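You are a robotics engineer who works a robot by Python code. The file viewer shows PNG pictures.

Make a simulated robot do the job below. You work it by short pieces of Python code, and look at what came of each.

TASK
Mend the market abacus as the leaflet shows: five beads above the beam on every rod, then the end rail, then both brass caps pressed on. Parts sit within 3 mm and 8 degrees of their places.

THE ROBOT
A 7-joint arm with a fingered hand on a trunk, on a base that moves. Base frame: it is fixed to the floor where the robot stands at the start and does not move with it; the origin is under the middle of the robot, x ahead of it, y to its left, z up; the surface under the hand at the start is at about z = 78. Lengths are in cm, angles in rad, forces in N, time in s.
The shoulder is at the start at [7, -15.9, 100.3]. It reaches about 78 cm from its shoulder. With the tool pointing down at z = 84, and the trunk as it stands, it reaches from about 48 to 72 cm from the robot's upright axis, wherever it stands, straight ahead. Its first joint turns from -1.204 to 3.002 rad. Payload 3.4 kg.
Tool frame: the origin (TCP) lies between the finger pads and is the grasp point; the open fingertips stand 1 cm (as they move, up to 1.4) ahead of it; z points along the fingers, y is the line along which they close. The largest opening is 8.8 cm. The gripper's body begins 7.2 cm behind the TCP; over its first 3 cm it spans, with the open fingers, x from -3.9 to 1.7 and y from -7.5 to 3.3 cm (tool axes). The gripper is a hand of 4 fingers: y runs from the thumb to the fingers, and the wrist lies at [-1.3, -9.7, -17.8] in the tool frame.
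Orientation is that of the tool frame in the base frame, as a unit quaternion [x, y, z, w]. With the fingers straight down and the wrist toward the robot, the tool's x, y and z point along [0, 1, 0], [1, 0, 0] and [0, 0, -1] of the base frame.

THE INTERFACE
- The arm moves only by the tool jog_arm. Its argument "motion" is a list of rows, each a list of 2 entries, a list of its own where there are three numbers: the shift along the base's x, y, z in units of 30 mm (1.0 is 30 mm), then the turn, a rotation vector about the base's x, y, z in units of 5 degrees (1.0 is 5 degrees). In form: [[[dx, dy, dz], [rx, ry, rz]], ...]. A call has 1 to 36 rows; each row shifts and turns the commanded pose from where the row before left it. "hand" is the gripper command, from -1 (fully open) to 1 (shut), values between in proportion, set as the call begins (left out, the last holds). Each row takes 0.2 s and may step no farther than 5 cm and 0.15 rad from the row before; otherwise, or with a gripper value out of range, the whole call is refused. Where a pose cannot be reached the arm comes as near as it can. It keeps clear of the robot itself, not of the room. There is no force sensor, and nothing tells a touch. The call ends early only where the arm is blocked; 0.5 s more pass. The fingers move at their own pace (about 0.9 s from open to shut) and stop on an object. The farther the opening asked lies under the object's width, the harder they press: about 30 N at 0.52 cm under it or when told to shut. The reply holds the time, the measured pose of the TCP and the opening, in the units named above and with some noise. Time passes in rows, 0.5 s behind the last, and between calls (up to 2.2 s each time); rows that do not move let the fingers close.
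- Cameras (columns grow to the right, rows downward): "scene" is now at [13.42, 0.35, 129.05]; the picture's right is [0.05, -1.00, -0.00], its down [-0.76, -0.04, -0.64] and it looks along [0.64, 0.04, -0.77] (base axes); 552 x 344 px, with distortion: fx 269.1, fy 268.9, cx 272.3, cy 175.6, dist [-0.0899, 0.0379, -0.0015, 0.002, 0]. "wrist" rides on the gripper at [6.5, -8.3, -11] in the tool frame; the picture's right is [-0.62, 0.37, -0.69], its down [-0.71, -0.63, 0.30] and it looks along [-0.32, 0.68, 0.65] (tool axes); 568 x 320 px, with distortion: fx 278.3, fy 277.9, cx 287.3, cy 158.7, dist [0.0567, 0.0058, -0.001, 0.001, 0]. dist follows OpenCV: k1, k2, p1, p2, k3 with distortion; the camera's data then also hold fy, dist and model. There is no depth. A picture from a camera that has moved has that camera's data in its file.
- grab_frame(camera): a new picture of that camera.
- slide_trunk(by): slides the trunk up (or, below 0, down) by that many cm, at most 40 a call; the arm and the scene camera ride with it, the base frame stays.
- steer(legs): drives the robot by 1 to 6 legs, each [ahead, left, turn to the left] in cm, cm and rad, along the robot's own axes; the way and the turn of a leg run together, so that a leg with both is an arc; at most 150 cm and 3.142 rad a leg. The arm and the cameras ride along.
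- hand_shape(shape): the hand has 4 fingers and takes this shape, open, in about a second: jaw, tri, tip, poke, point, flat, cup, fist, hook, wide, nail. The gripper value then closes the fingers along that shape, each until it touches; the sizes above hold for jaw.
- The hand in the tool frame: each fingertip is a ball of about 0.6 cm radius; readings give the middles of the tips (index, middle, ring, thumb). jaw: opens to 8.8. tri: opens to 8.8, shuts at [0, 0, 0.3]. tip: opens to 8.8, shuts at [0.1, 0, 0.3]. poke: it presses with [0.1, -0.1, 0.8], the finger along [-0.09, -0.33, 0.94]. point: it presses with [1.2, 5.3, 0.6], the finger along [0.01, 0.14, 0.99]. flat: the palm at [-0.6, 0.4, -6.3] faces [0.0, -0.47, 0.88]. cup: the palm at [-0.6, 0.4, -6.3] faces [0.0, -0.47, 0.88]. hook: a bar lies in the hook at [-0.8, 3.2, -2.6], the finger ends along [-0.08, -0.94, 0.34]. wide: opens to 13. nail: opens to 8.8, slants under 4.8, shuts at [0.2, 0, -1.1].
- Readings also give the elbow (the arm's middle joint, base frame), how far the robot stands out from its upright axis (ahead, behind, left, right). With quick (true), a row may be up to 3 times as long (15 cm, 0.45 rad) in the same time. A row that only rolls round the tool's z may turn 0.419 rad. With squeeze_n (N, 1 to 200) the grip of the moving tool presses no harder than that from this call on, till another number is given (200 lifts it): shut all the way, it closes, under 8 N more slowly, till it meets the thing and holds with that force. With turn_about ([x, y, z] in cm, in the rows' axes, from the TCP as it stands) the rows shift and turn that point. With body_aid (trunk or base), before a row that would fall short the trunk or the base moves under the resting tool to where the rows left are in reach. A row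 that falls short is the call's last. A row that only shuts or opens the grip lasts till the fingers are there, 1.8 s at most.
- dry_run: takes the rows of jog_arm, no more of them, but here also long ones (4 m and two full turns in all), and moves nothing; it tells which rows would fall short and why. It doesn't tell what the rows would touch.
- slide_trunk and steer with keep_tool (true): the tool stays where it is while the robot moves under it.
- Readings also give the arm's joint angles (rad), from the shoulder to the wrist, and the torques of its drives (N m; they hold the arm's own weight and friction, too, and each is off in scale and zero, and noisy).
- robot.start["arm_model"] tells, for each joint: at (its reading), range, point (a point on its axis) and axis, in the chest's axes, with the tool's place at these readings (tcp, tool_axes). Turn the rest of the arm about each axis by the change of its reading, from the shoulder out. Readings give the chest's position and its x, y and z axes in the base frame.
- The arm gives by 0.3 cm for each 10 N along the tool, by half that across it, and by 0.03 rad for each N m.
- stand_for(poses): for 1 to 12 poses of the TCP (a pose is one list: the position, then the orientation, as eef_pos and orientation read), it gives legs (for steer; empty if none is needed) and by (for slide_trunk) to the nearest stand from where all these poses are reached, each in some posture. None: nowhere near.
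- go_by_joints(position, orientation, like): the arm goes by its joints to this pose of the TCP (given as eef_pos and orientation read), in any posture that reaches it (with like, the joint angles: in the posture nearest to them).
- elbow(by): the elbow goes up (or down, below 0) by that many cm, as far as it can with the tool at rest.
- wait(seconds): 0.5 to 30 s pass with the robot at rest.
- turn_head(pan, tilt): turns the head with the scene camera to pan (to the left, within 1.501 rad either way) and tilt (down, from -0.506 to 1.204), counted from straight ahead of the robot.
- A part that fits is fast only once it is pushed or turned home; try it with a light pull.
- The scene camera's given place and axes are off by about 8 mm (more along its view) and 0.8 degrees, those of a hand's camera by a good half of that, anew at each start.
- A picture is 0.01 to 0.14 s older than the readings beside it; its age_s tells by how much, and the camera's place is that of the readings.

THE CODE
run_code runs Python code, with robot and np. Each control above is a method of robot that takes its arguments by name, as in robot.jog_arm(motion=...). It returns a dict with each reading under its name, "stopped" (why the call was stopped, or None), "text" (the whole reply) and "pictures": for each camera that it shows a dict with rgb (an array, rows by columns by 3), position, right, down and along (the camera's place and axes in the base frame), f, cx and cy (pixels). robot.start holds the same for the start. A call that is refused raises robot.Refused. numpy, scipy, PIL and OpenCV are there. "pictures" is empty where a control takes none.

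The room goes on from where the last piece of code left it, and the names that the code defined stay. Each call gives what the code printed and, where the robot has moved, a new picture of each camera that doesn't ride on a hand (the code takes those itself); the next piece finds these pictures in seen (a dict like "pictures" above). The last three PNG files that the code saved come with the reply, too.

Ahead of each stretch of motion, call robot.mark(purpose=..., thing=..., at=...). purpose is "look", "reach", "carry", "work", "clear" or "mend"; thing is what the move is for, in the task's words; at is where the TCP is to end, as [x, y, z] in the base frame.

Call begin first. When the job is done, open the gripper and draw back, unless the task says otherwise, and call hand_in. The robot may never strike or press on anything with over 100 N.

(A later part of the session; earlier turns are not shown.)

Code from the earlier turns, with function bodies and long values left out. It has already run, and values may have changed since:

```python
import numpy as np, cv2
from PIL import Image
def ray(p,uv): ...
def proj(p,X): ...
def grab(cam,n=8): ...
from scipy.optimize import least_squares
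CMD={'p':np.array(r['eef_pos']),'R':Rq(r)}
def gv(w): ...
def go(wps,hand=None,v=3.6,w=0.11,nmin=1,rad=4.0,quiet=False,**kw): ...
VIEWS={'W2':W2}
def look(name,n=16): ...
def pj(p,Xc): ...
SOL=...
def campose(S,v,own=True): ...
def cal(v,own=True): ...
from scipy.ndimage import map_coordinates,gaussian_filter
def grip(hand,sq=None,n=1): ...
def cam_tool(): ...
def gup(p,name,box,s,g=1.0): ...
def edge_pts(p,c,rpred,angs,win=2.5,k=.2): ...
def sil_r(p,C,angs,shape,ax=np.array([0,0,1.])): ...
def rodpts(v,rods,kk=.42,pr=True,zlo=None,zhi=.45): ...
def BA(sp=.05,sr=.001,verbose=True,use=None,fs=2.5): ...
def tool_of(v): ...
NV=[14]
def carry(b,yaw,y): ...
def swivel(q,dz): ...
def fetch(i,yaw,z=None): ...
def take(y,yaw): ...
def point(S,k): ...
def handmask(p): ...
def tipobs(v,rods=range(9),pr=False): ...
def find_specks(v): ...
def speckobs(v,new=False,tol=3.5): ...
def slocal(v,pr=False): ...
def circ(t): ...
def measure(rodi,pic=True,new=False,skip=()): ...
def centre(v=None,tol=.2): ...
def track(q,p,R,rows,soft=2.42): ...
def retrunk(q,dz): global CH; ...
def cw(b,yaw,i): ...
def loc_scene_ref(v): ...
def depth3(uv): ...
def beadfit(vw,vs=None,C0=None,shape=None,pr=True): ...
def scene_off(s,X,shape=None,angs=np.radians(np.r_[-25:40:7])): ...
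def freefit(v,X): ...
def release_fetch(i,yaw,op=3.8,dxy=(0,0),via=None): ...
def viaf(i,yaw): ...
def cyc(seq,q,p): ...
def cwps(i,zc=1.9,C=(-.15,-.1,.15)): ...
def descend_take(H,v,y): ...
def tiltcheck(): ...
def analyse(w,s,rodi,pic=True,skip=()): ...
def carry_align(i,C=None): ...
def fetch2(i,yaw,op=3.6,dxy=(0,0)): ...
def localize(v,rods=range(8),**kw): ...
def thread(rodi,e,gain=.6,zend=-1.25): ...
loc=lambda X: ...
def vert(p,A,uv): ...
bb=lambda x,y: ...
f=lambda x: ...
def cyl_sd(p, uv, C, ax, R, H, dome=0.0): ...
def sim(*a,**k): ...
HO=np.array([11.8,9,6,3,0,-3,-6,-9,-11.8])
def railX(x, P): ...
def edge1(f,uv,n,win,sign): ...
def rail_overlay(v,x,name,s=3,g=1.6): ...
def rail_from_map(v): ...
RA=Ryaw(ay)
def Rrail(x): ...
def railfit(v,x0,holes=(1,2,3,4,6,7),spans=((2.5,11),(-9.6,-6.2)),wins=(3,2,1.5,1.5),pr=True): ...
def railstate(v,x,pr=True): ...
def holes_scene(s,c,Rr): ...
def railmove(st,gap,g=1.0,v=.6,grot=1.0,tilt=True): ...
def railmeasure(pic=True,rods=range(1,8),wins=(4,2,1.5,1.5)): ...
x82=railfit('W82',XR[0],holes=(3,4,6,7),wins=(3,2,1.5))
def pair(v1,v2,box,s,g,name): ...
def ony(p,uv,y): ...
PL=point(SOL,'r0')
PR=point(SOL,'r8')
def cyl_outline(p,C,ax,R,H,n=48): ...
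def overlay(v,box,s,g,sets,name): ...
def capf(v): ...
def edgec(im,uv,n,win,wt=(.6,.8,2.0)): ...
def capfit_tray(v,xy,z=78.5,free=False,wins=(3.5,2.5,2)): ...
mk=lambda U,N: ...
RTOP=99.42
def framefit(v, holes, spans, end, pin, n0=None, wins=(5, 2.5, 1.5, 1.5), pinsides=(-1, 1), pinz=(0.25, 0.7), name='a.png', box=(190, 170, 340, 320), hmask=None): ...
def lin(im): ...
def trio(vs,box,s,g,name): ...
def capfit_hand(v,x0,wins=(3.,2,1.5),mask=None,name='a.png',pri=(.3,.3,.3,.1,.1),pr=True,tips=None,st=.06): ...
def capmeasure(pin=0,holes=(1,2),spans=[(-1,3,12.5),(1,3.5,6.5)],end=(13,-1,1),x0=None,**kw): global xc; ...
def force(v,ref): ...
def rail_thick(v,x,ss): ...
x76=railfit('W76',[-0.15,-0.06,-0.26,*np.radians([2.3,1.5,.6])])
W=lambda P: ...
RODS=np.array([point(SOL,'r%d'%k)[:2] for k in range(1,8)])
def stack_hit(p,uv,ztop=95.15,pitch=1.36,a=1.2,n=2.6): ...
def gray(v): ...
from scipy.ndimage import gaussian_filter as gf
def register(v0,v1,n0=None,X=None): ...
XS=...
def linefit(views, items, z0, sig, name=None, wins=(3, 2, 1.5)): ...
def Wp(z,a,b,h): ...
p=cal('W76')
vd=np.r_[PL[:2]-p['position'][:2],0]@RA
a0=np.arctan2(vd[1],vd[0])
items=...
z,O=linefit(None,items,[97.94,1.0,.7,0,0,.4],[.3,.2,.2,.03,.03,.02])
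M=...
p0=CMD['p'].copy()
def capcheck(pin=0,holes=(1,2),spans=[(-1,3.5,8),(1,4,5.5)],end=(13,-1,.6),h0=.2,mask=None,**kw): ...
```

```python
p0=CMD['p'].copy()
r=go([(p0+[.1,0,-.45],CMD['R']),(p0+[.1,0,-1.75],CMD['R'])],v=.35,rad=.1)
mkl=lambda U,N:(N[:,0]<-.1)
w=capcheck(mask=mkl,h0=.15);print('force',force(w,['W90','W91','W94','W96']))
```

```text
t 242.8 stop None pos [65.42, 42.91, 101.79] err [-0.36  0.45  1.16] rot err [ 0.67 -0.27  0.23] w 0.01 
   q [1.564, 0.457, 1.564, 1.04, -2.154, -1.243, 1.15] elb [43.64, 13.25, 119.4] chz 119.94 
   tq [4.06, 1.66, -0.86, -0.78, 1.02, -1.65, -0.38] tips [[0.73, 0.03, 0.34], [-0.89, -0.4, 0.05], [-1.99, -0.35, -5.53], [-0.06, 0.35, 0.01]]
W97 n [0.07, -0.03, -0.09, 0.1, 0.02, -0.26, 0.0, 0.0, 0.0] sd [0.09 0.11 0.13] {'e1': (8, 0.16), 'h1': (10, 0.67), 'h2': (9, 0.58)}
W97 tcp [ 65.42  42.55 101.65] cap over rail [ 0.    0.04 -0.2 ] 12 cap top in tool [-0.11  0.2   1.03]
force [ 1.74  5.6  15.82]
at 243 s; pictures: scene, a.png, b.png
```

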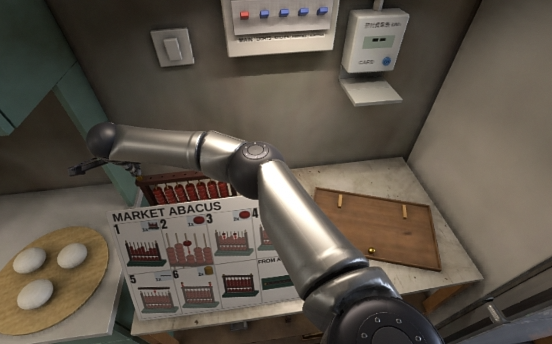

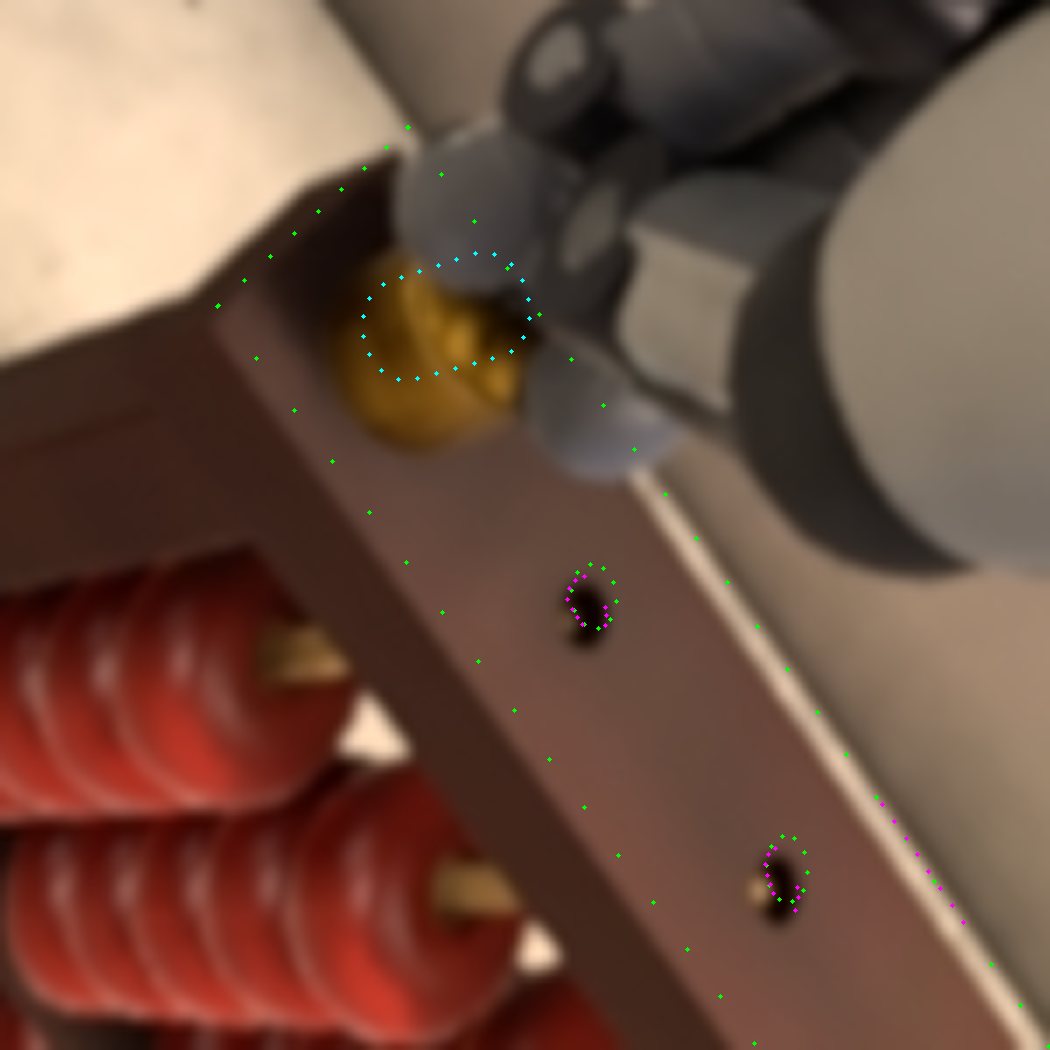

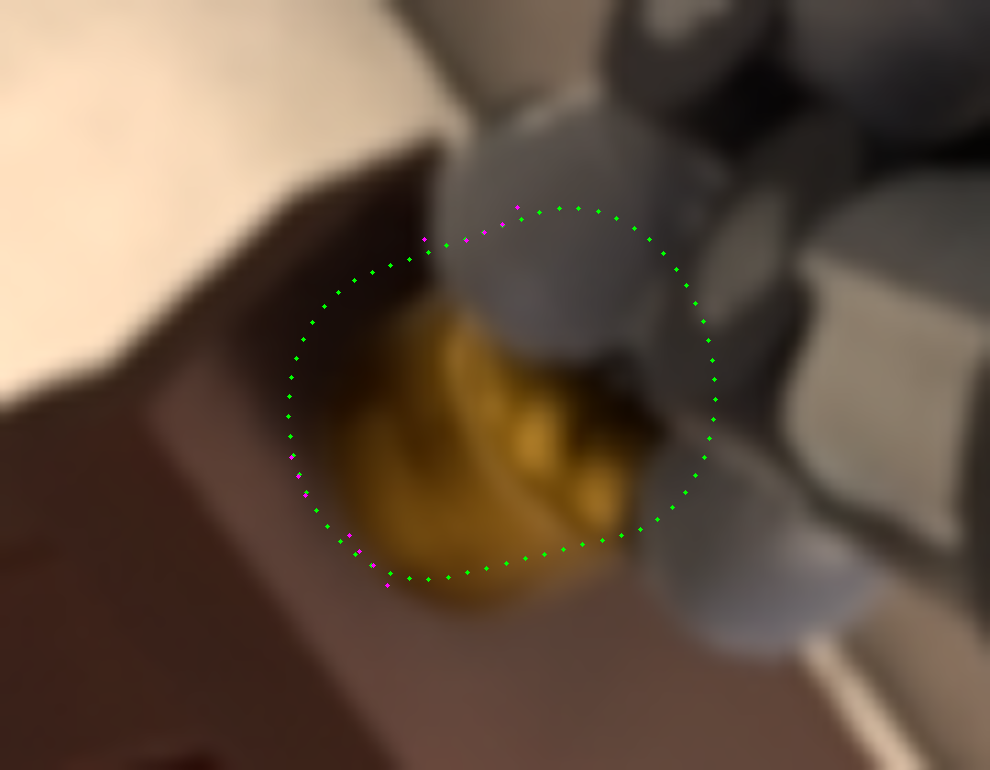

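```python
w=capcheck(mask=lambda U,N:(N[:,0]<-.6)|((N[:,1]>.5)&(N[:,0]<.35)),h0=.2,n0=[.13,.15,.0,0,0,0]);print('force',force(w,['W90','W91','W94','W96']))
VIEWS['S98']=grab('scene',16);pair('S89','S98',(110,150,250,205),8,1.6,'c.png')
```

```text
W98 n [0.12, 0.03, 0.01, 0.01, -0.08, 0.09, 0.0, 0.0, 0.0] sd [0.06 0.05 0.07] {'e0': (10, 0.07), 'e1': (8, 0.22), 'end': (7, 0.25), 'h1': (17, 0.22), 'h2': (16, 0.26)}
W98 tcp [ 65.51  42.65 101.77] cap over rail [-0.   -0.01  0.16] 17 cap top in tool [-0.24  0.08  0.79]
force [ 1.74  5.6  15.82]
at 243 s; pictures: a.png, b.png, c.png
```

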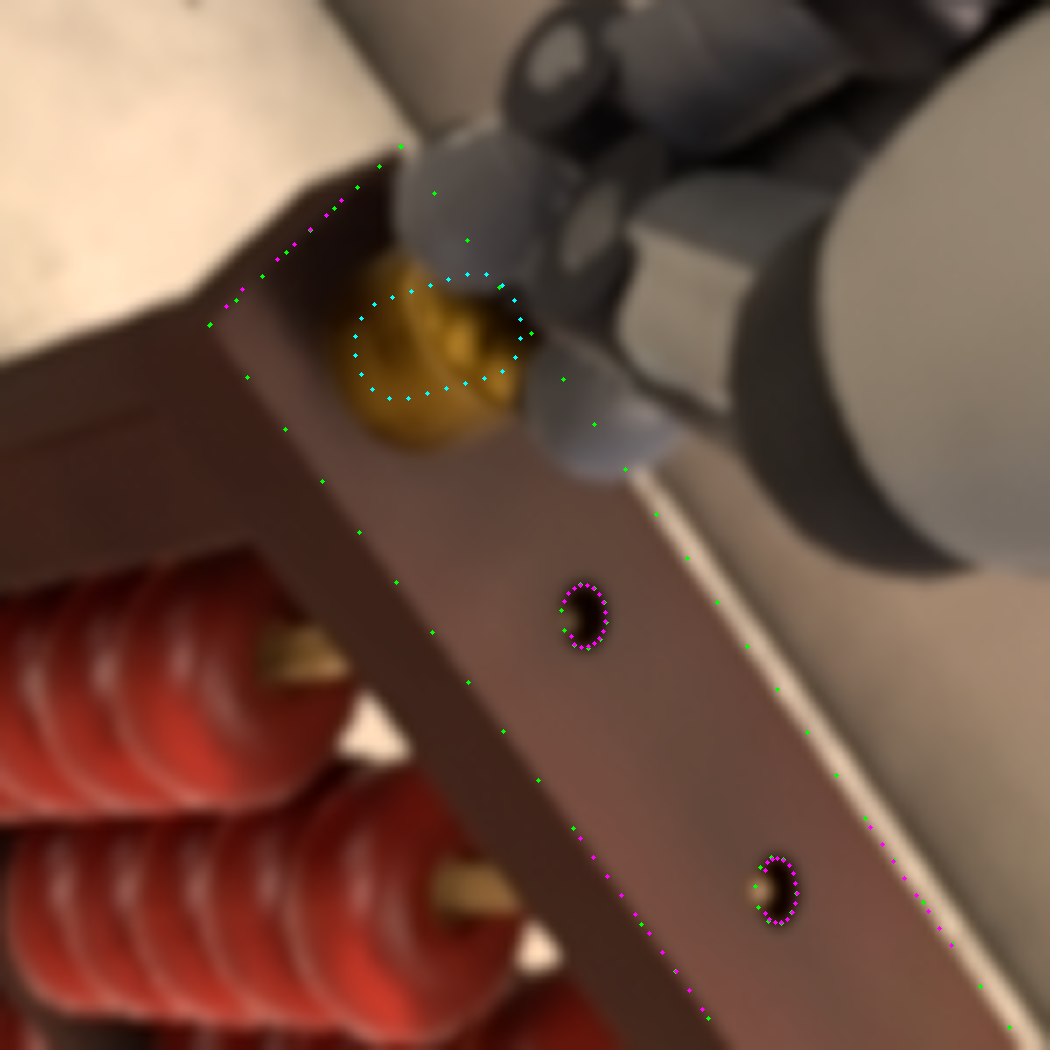

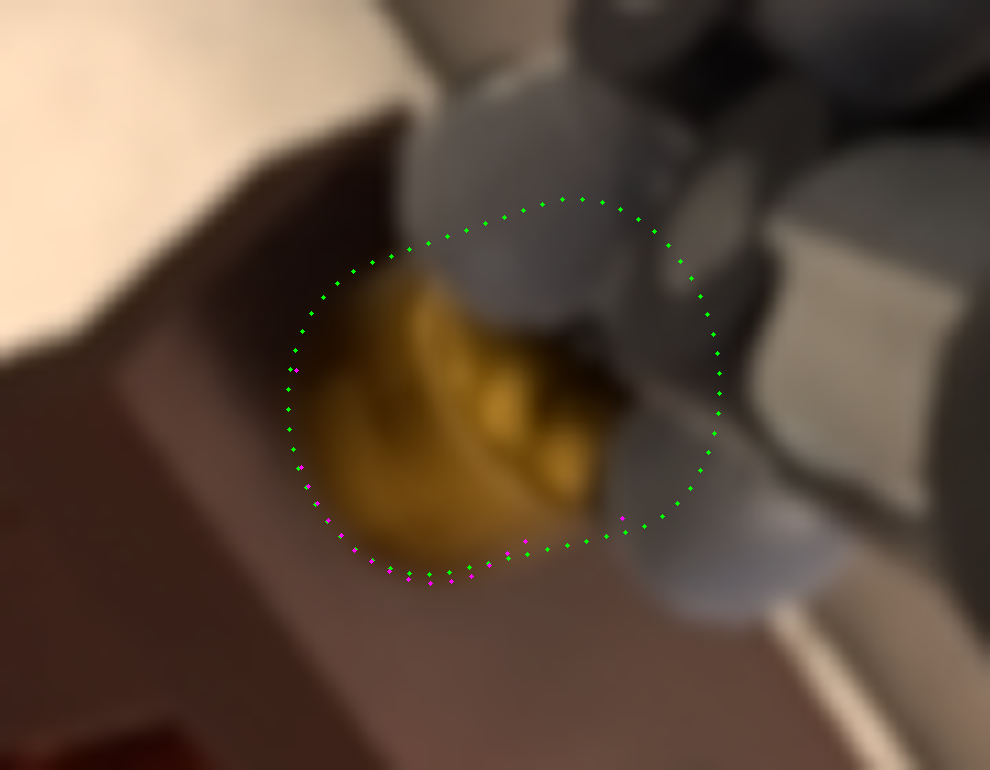

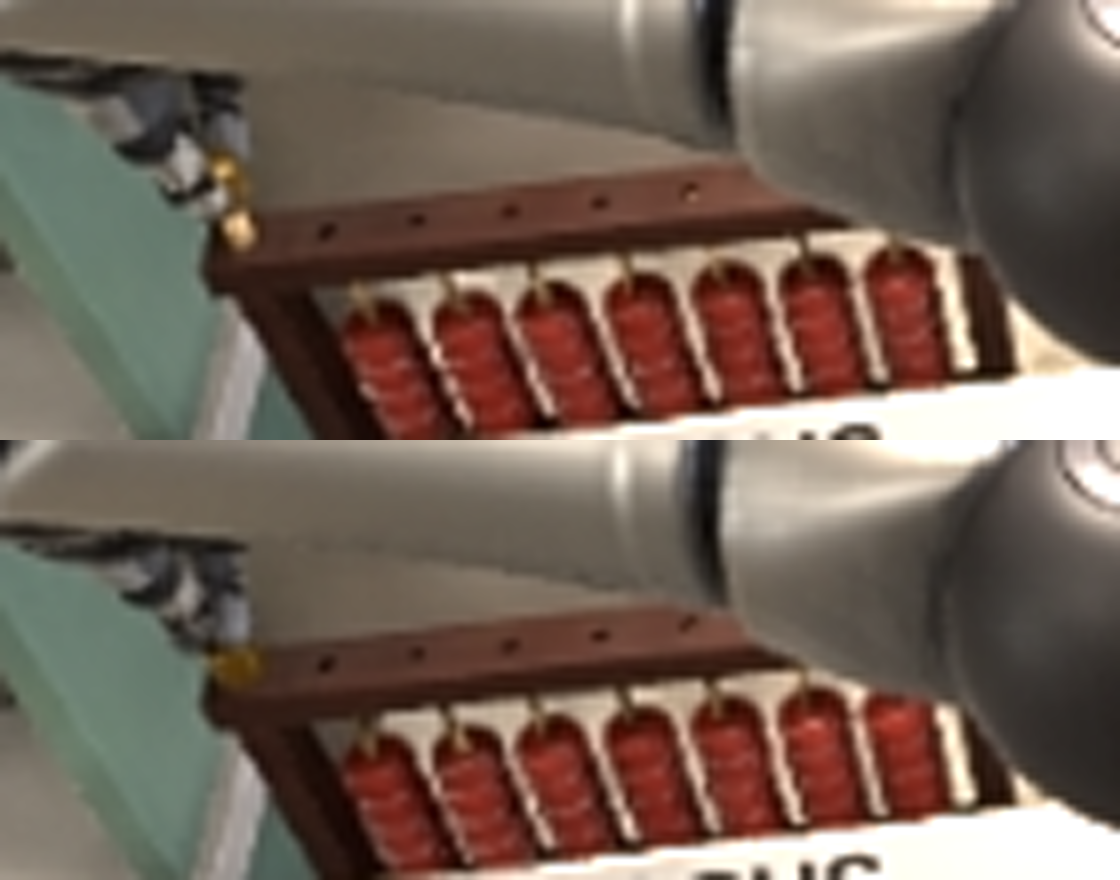

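```python
r=go([(CMD['p']+[.08,.05,-.8],CMD['R'])],v=.25)
mk2=lambda U,N:(N[:,0]<-.6)|((N[:,1]>.5)&(N[:,0]<.35))
w=capcheck(mask=mk2,h0=.1,n0=[.1,.05,.0,0,0,0]);print('force',force(w,['W90','W91','W94','W96']))
```

```text
t 244.4 stop None pos [65.23, 42.88, 101.52] err [-0.63  0.37  1.69] rot err [ 0.79 -0.66  0.3 ] w 0.01 
   q [1.56, 0.454, 1.555, 1.037, -2.155, -1.234, 1.157] elb [43.24, 13.34, 119.61] chz 119.95 
   tq [-0.14, 2.94, -2.88, -2.04, 0.68, -1.12, -0.28] tips [[0.73, 0.19, 0.27], [-0.91, -0.47, -0.1], [-1.99, -0.35, -5.53], [-0.08, 0.72, -0.15]]
W99 n [-0.05, 0.08, 0.06, -0.05, 0.01, 0.04, 0.0, 0.0, 0.0] sd [0.06 0.08 0.1 ] {'e0': (11, 0.1), 'e1': (8, 0.07), 'end': (1, 0.65), 'h1': (9, 0.67), 'h2': (11, 0.65)}
W99 tcp [ 65.17  42.82 101.57] cap over rail [0.   0.16 0.09] 20 cap top in tool [-0.3   0.42  0.66]
force [-5.92  1.72 24.89]
at 244 s; pictures: scene, a.png, b.png
```

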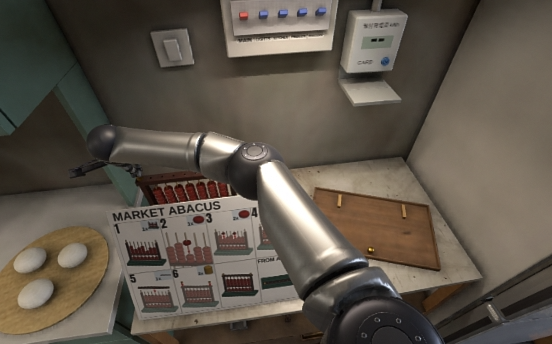

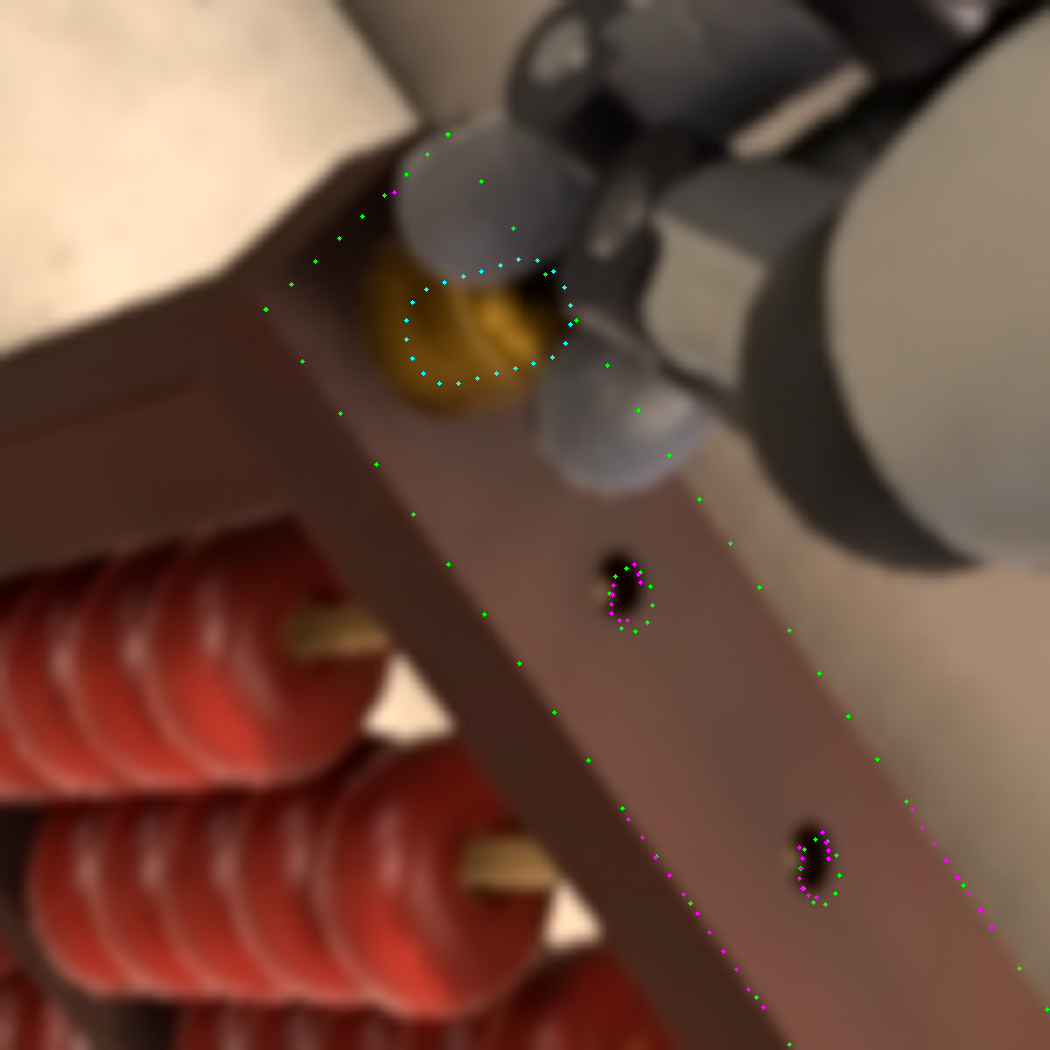

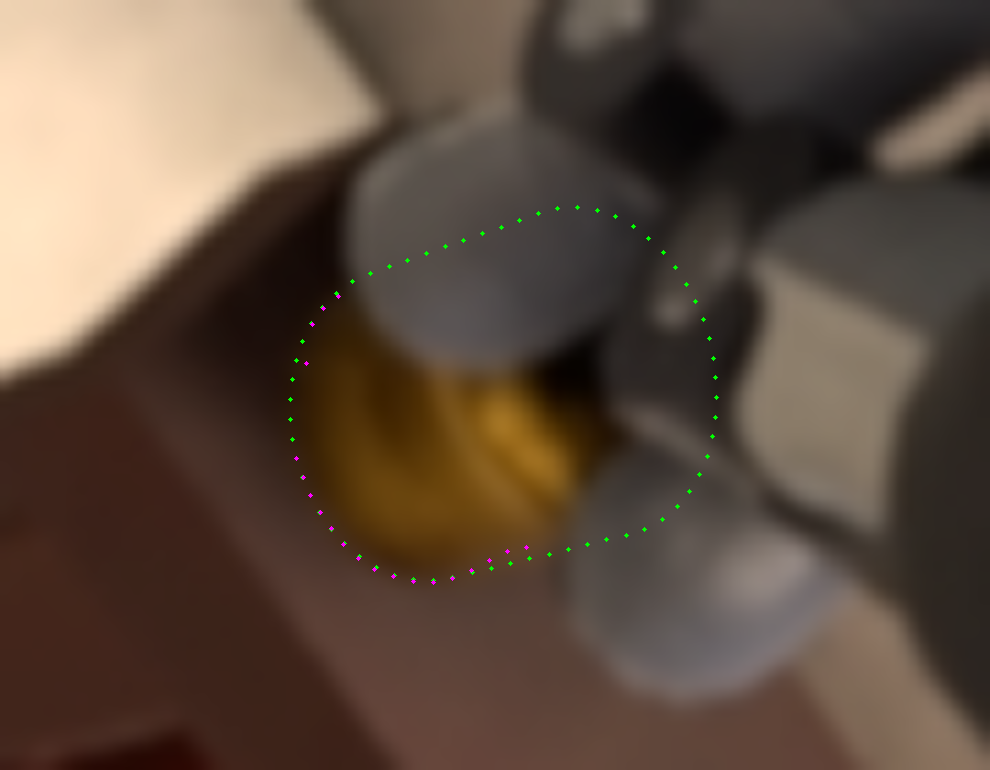

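```python
def holeinit(v,holes,rad=8):
    SOL['n'+v]=np.zeros(6);p=cal(v);C0=np.r_[(PL[:2]+PR[:2])/2,RTOP];f=gf(VIEWS[v]['rgbf'][...,0],1.5)/gf(VIEWS[v]['rgbf'][...,0],6);P=[];U=[]
    for h in holes:
        X=RA@[HO[h],0,0]+C0;u=proj(p,X)[0].round().astype(int);w=f[u[1]-rad:u[1]+rad+1,u[0]-rad:u[0]+rad+1];i=np.unravel_index(w.argmin(),w.shape);P.append(X);U.append(u+[i[1]-rad,i[0]-rad])
    def res(n):
        SOL['n'+v]=np.r_[n,0,0,0];return np.r_[(proj(cal(v),np.array(P))-np.array(U)).ravel()/.7,n/.12]
    return np.r_[least_squares(res,np.zeros(3)).x,0,0,0]
def capcheck(pin=0,holes=(1,2),spans=[(-1,3.5,8),(1,4,5.5)],end=(13,-1,.6),h0=.2,mask=None,w=None,**kw):
    if w is None: NV[0]+=1;w='W%d'%NV[0];look(w,48)
    pw=framefit(w,holes,spans,end,pin,pinsides=(),wins=(2,2,1.5,1.5),n0=holeinit(w,holes),**kw);t,R=tool_of(w)
    ct=cal(w);im=VIEWS[w]['rgbf'];il=100*(np.maximum(im,0)/100)**1.5;x=np.array([0,0,h0]);up_=np.array([0,0,1.])
    for win in(4,2.5,1.5):
        U,N=cyl_outline(ct,pw+x,up_,.8,1.4,64);k=(mask or mk)(U,N);E=[edgec(il,u,n,win) for u,n in zip(U[k],N[k])];E=np.array([e[0] for e in E if e and e[1]>1])
        r_=least_squares(lambda y:np.r_[cyl_sd(ct,E,pw+y,up_,.8,1.4)/.03,y[:2]/.02,(y[2]-h0)/.5],x,loss='soft_l1');x=r_.x
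    U,N=cyl_outline(ct,pw+x,up_,.8,1.4,64);c=U.mean(0).astype(int);overlay(w,np.r_[c-[45,35],c+[45,35]],11,1.8,[(U,(0,255,0)),(E,(255,0,255))],'b.png')
    print(w,'tcp',t,'cap over rail',x,len(E),'cap top in tool',R.T@(pw+x+[0,0,1.4]-t));return w
for v in['W96','W98','W99']: capcheck(mask=mk2,h0=.15,w=v)
def crop(v,c,hw=(45,35),s=8,g=2.2): 
    c=np.round(c).astype(int);return cv2.resize(np.clip(VIEWS[v]['rgbf'][c[1]-hw[1]:c[1]+hw[1],c[0]-hw[0]:c[0]+hw[0]]*g,0,255).astype(np.uint8),None,fx=s,fy=s,interpolation=cv2.INTER_CUBIC)
def hcmp(vs,P,name='c.png'):
    out=[]
    for v in vs:
        p=cal(v);c=proj(p,np.r_[P[:2],RTOP+.4])[0];im=crop(v,c,(30,25),11);o=np.round(c)-[30,25]
        for h,col in[(0,(0,255,0)),(.3,(0,160,255))]:
            U,N=cyl_outline(p,np.r_[P[:2],RTOP+h],[0,0,1],.8,1.4,64)
            for u in U[N[:,0]<.2]: cv2.circle(im,tuple(((u-o+.5)*11-.5).round().astype(int).tolist()),1,col,-1)
        out.append(im)
    Image.fromarray(np.concatenate(out,1)).save(name)
hcmp(['W96','W98','W99'],PL)
```

```text
W96 n [-0.01, -0.06, 0.02, -0.01, -0.03, 0.01, 0.0, 0.0, 0.0] sd [0.05 0.05 0.07] {'e0': (12, 0.06), 'e1': (8, 0.2), 'end': (6, 0.28), 'h1': (17, 0.18), 'h2': (16, 0.22)}
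W96 tcp [ 65.61  42.37 102.59] cap over rail [0.   0.   0.28] 19 cap top in tool [0.07 0.05 1.49]
W98 n [0.12, 0.03, 0.01, 0.01, -0.08, 0.09, 0.0, 0.0, 0.0] sd [0.06 0.05 0.07] {'e0': (10, 0.07), 'e1': (8, 0.22), 'end': (7, 0.26), 'h1': (17, 0.21), 'h2': (16, 0.27)}
W98 tcp [ 65.51  42.65 101.77] cap over rail [-0.   -0.01  0.15] 17 cap top in tool [-0.24  0.08  0.8 ]
W99 n [-0.04, -0.09, 0.07, 0.0, -0.02, -0.05, 0.0, 0.0, 0.0] sd [0.05 0.05 0.07] {'e0': (12, 0.07), 'e1': (8, 0.08), 'end': (6, 0.07), 'h1': (16, 0.19), 'h2': (18, 0.46)}
W99 tcp [ 65.18  42.65 101.58] cap over rail [0.01 0.01 0.11] 21 cap top in tool [-0.28  0.42  0.65]
at 244 s; pictures: a.png, b.png, c.png
```

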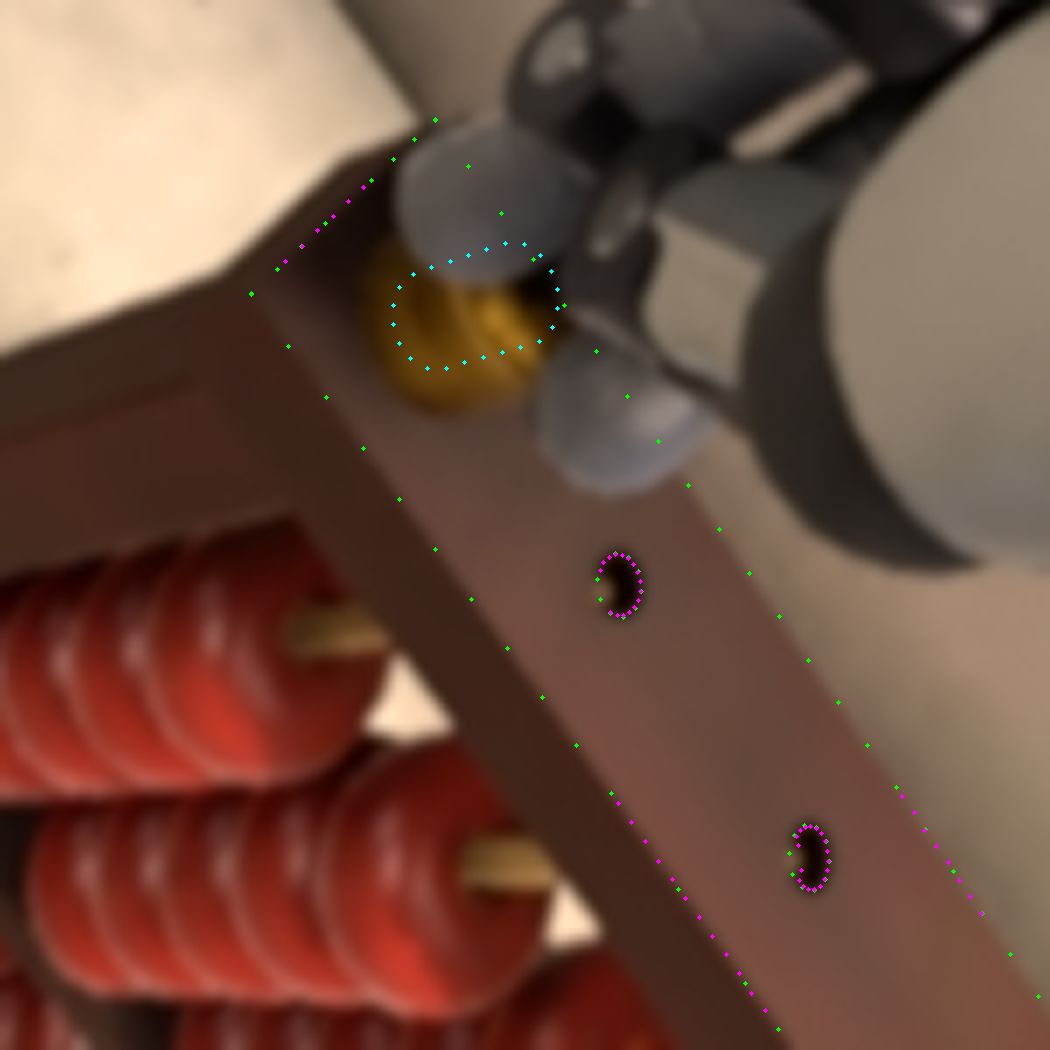

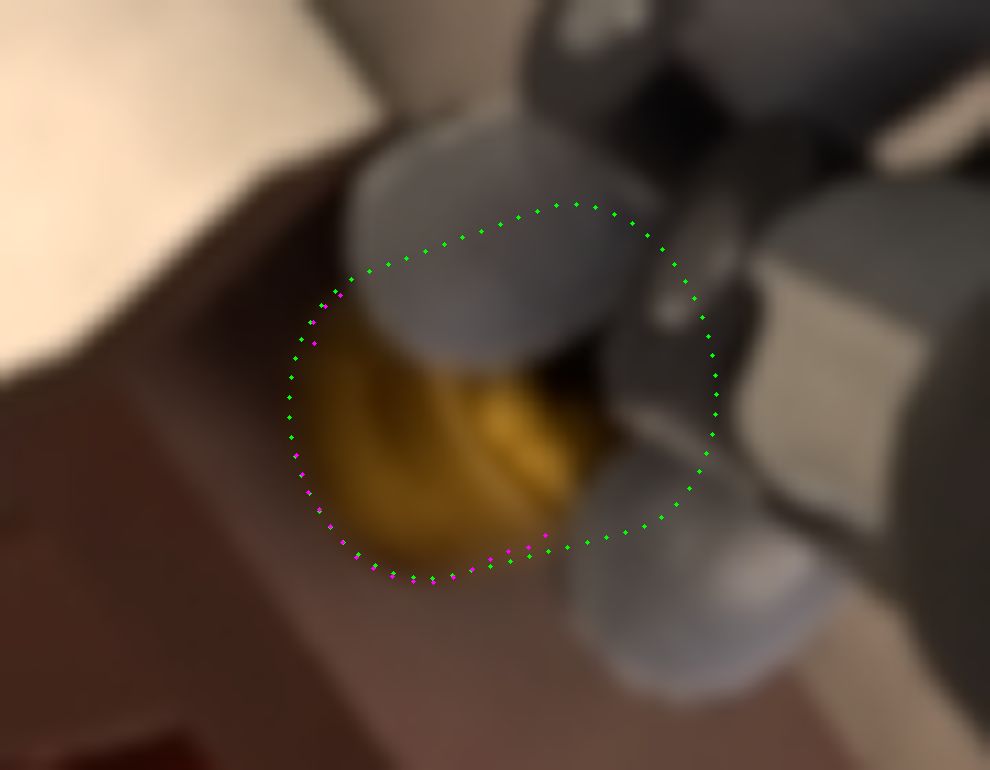

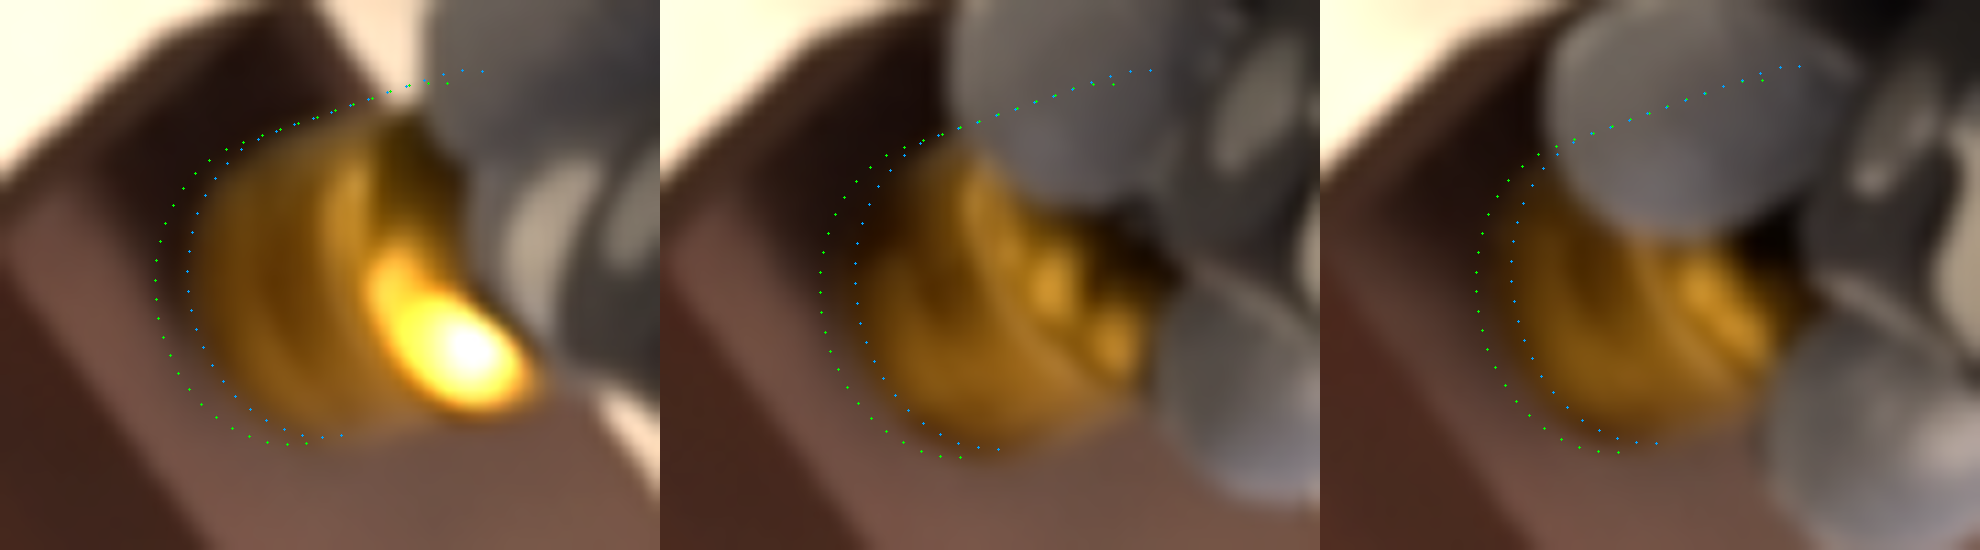

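```python
print(CMD['p'])
r=go([((65.7,42.5,102.15),CMD['R'])],v=.8)
w=capcheck(mask=mkl,h0=.1)
hcmp(['W96','W99',w],PL)
```

```text
[65.86 42.51 99.83]
t 246.0 stop None pos [65.56, 42.58, 102.33] err [-0.14  0.08  0.18] rot err [-0.18  0.15 -0.02] w 0.01 
   q [1.552, 0.454, 1.604, 1.037, -2.171, -1.278, 1.129] elb [43.72, 13.34, 120.02] chz 120.29 
   tq [14.79, -0.24, 4.91, 0.1, -0.19, 0.17, -0.01] tips [[0.81, -0.12, 0.11], [-0.91, -0.47, -0.1], [-1.99, -0.35, -5.53], [0.05, 0.74, -0.24]]
W100 n [0.04, 0.0, 0.01, 0.02, -0.05, 0.01, 0.0, 0.0, 0.0] sd [0.05 0.05 0.07] {'e0': (11, 0.09), 'e1': (8, 0.17), 'end': (7, 0.24), 'h1': (17, 0.14), 'h2': (16, 0.27)}
W100 tcp [ 65.63  42.49 102.35] cap over rail [-0.01 -0.03  0.12] 25 cap top in tool [-0.07 -0.    1.41]
at 246 s; pictures: scene, a.png, b.png, c.png
```

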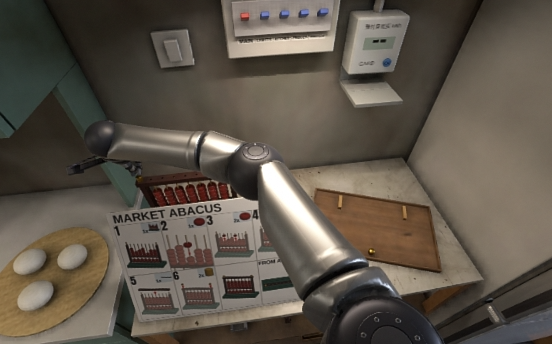

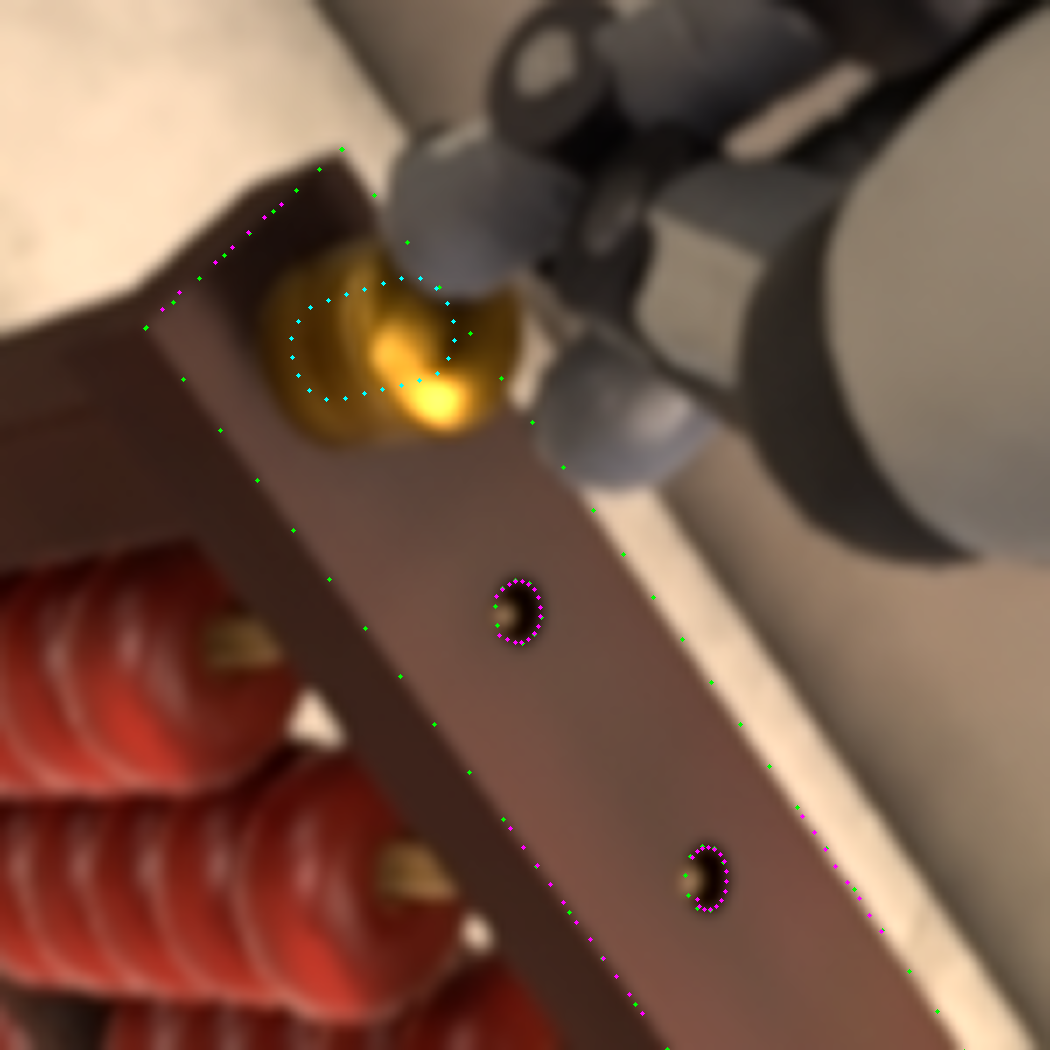

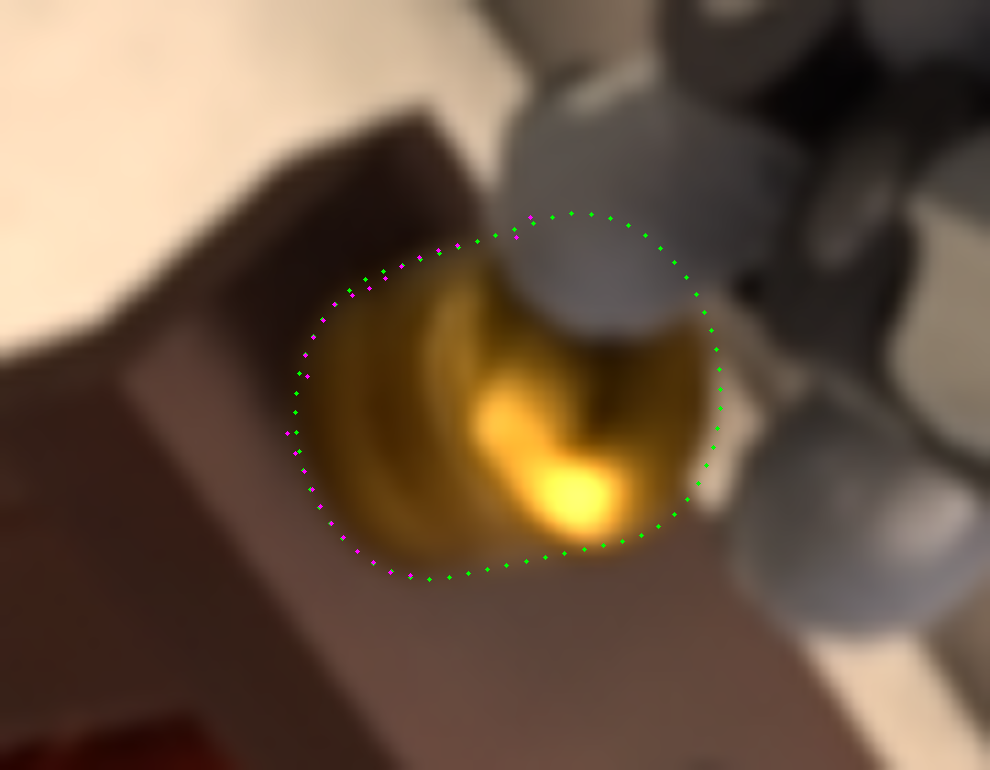

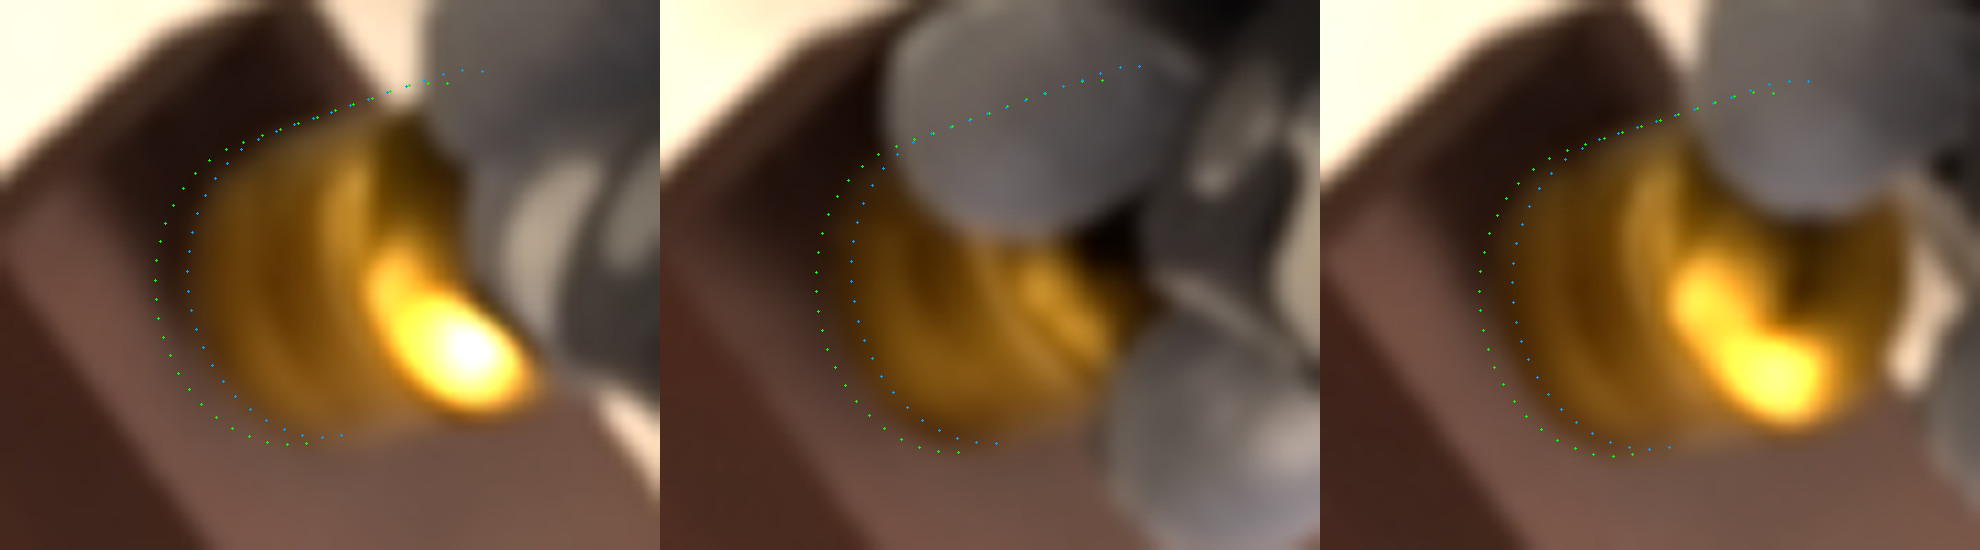

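```python
robot.mark(purpose='work',thing='brass cap',at=[65.65,42.45,100.9])
r=grip(gv(2.9),8)
r=go([((65.72,42.45,100.55),CMD['R'])],v=.9)
w1=capcheck(holes=(2,),spans=[(-1,3.5,7),(1,4,5.2)],end=(13,-1,-.3),mask=lambda U,N:(N[:,1]<.12)|(N[:,0]>.75),h0=.1)
```

```text
t 247.3 stop None pos [65.54, 42.59, 102.33] err [-0.16  0.09  0.18] rot err [-0.1   0.24 -0.02] w 3.01 
   q [1.552, 0.454, 1.604, 1.037, -2.171, -1.278, 1.131] elb [43.72, 13.34, 120.02] chz 120.29 
   tq [14.26, 0.29, 4.92, 0.22, -0.22, 0.18, 0.02] tips [[0.72, 2.01, 0.23], [-0.62, 2.03, 0.28], [-2.1, -0.61, -4.73], [0.03, -2.08, 0.14]]
t 248.2 stop None pos [65.6, 42.6, 100.63] err [-0.12  0.15  0.08] rot err [-0.18  0.15 -0.02] w 3.0 
   q [1.531, 0.461, 1.585, 1.044, -2.18, -1.251, 1.15] elb [43.78, 13.21, 119.17] chz 120.29 
   tq [13.96, -0.12, 4.88, 0.4, -0.24, 0.2, -0.02] tips [[0.72, 2.01, 0.23], [-0.72, 2.13, 0.29], [-2.1, -0.61, -4.73], [0.03, -2.08, 0.14]]
W101 n [-0.02, -0.1, -0.02, -0.02, 0.01, -0.01, 0.0, 0.0, 0.0] sd [0.06 0.06 0.07] {'e0': (6, 0.15), 'e1': (5, 0.2), 'end': (4, 0.16), 'h2': (11, 0.54)}
W101 tcp [ 65.62  42.3  100.72] cap over rail [-0.01 -0.06  0.03] 35 cap top in tool [ 0.09  0.03 -0.13]
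at 248 s; pictures: scene, a.png, b.png
```

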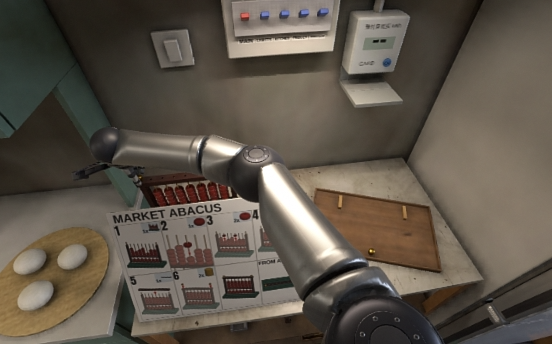

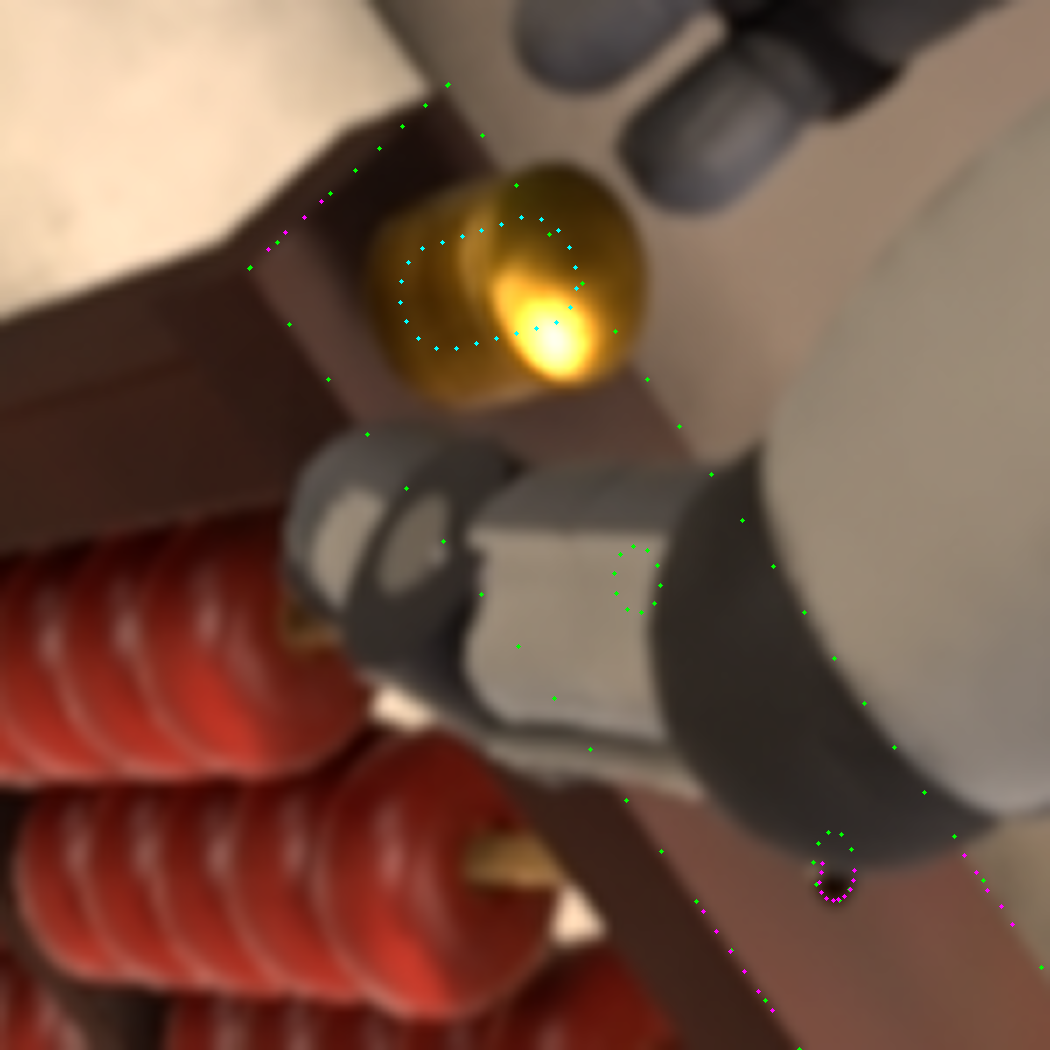

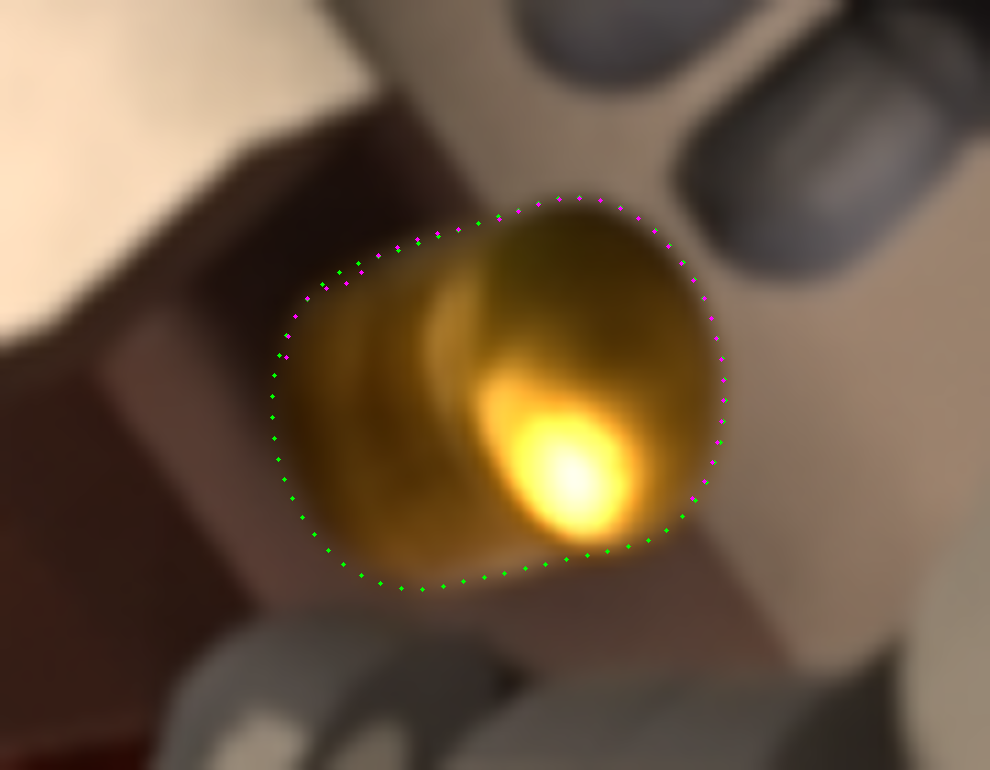

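```python
r=grip(1,4);look('W102',32)
r=go([(CMD['p']+[0,0,.5],CMD['R'])],v=.2)
NV[0]=102
w=capcheck(holes=(2,),spans=[(-1,3.5,8),(1,4,5.2)],end=(13,-1,0),mask=mk,h0=.1);print('force',force(w,['W90','W91','W94','W96','W100']))
pair('W102',w,(200,170,330,260),6,1.8,'c.png')
```

```text
t 249.9 stop None pos [65.6, 42.61, 100.61] err [-0.12  0.16  0.06] rot err [-0.1   0.24 -0.02] w 1.07 
   q [1.531, 0.461, 1.585, 1.047, -2.18, -1.251, 1.152] elb [43.78, 13.21, 119.17] chz 120.29 
   tq [14.18, -0.25, 4.9, 0.58, 0.01, 0.05, -0.02] tips [[0.7, 1.1, 0.3], [-0.78, 0.98, 0.3], [-2.09, -0.58, -4.85], [0.0, -1.34, 0.16]]
t 251.3 stop None pos [65.64, 42.54, 101.06] err [-0.08  0.09  0.01] rot err [-0.19  0.31 -0.02] w 1.06 
   q [1.539, 0.461, 1.585, 1.047, -2.175, -1.258, 1.148] elb [43.6, 13.16, 119.72] chz 120.28 
   tq [15.8, -0.3, 5.76, 0.7, -0.27, 0.46, 0.03] tips [[0.71, 0.96, 0.26], [-0.76, 0.98, 0.36], [-2.06, -0.39, -5.13], [0.0, -1.34, 0.16]]
W103 n [0.09, -0.01, -0.02, -0.02, -0.06, 0.1, 0.0, 0.0, 0.0] sd [0.07 0.07 0.08] {'e0': (11, 0.05), 'e1': (7, 0.45), 'end': (5, 0.73), 'h2': (17, 0.4)}
W103 tcp [ 65.57  42.4  101.26] cap over rail [-0.01 -0.02  0.1 ] 33 cap top in tool [0.02 0.07 0.34]
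force [ 0.93 -0.5  -2.84]
at 251 s; pictures: scene, a.png, b.png, c.png
```

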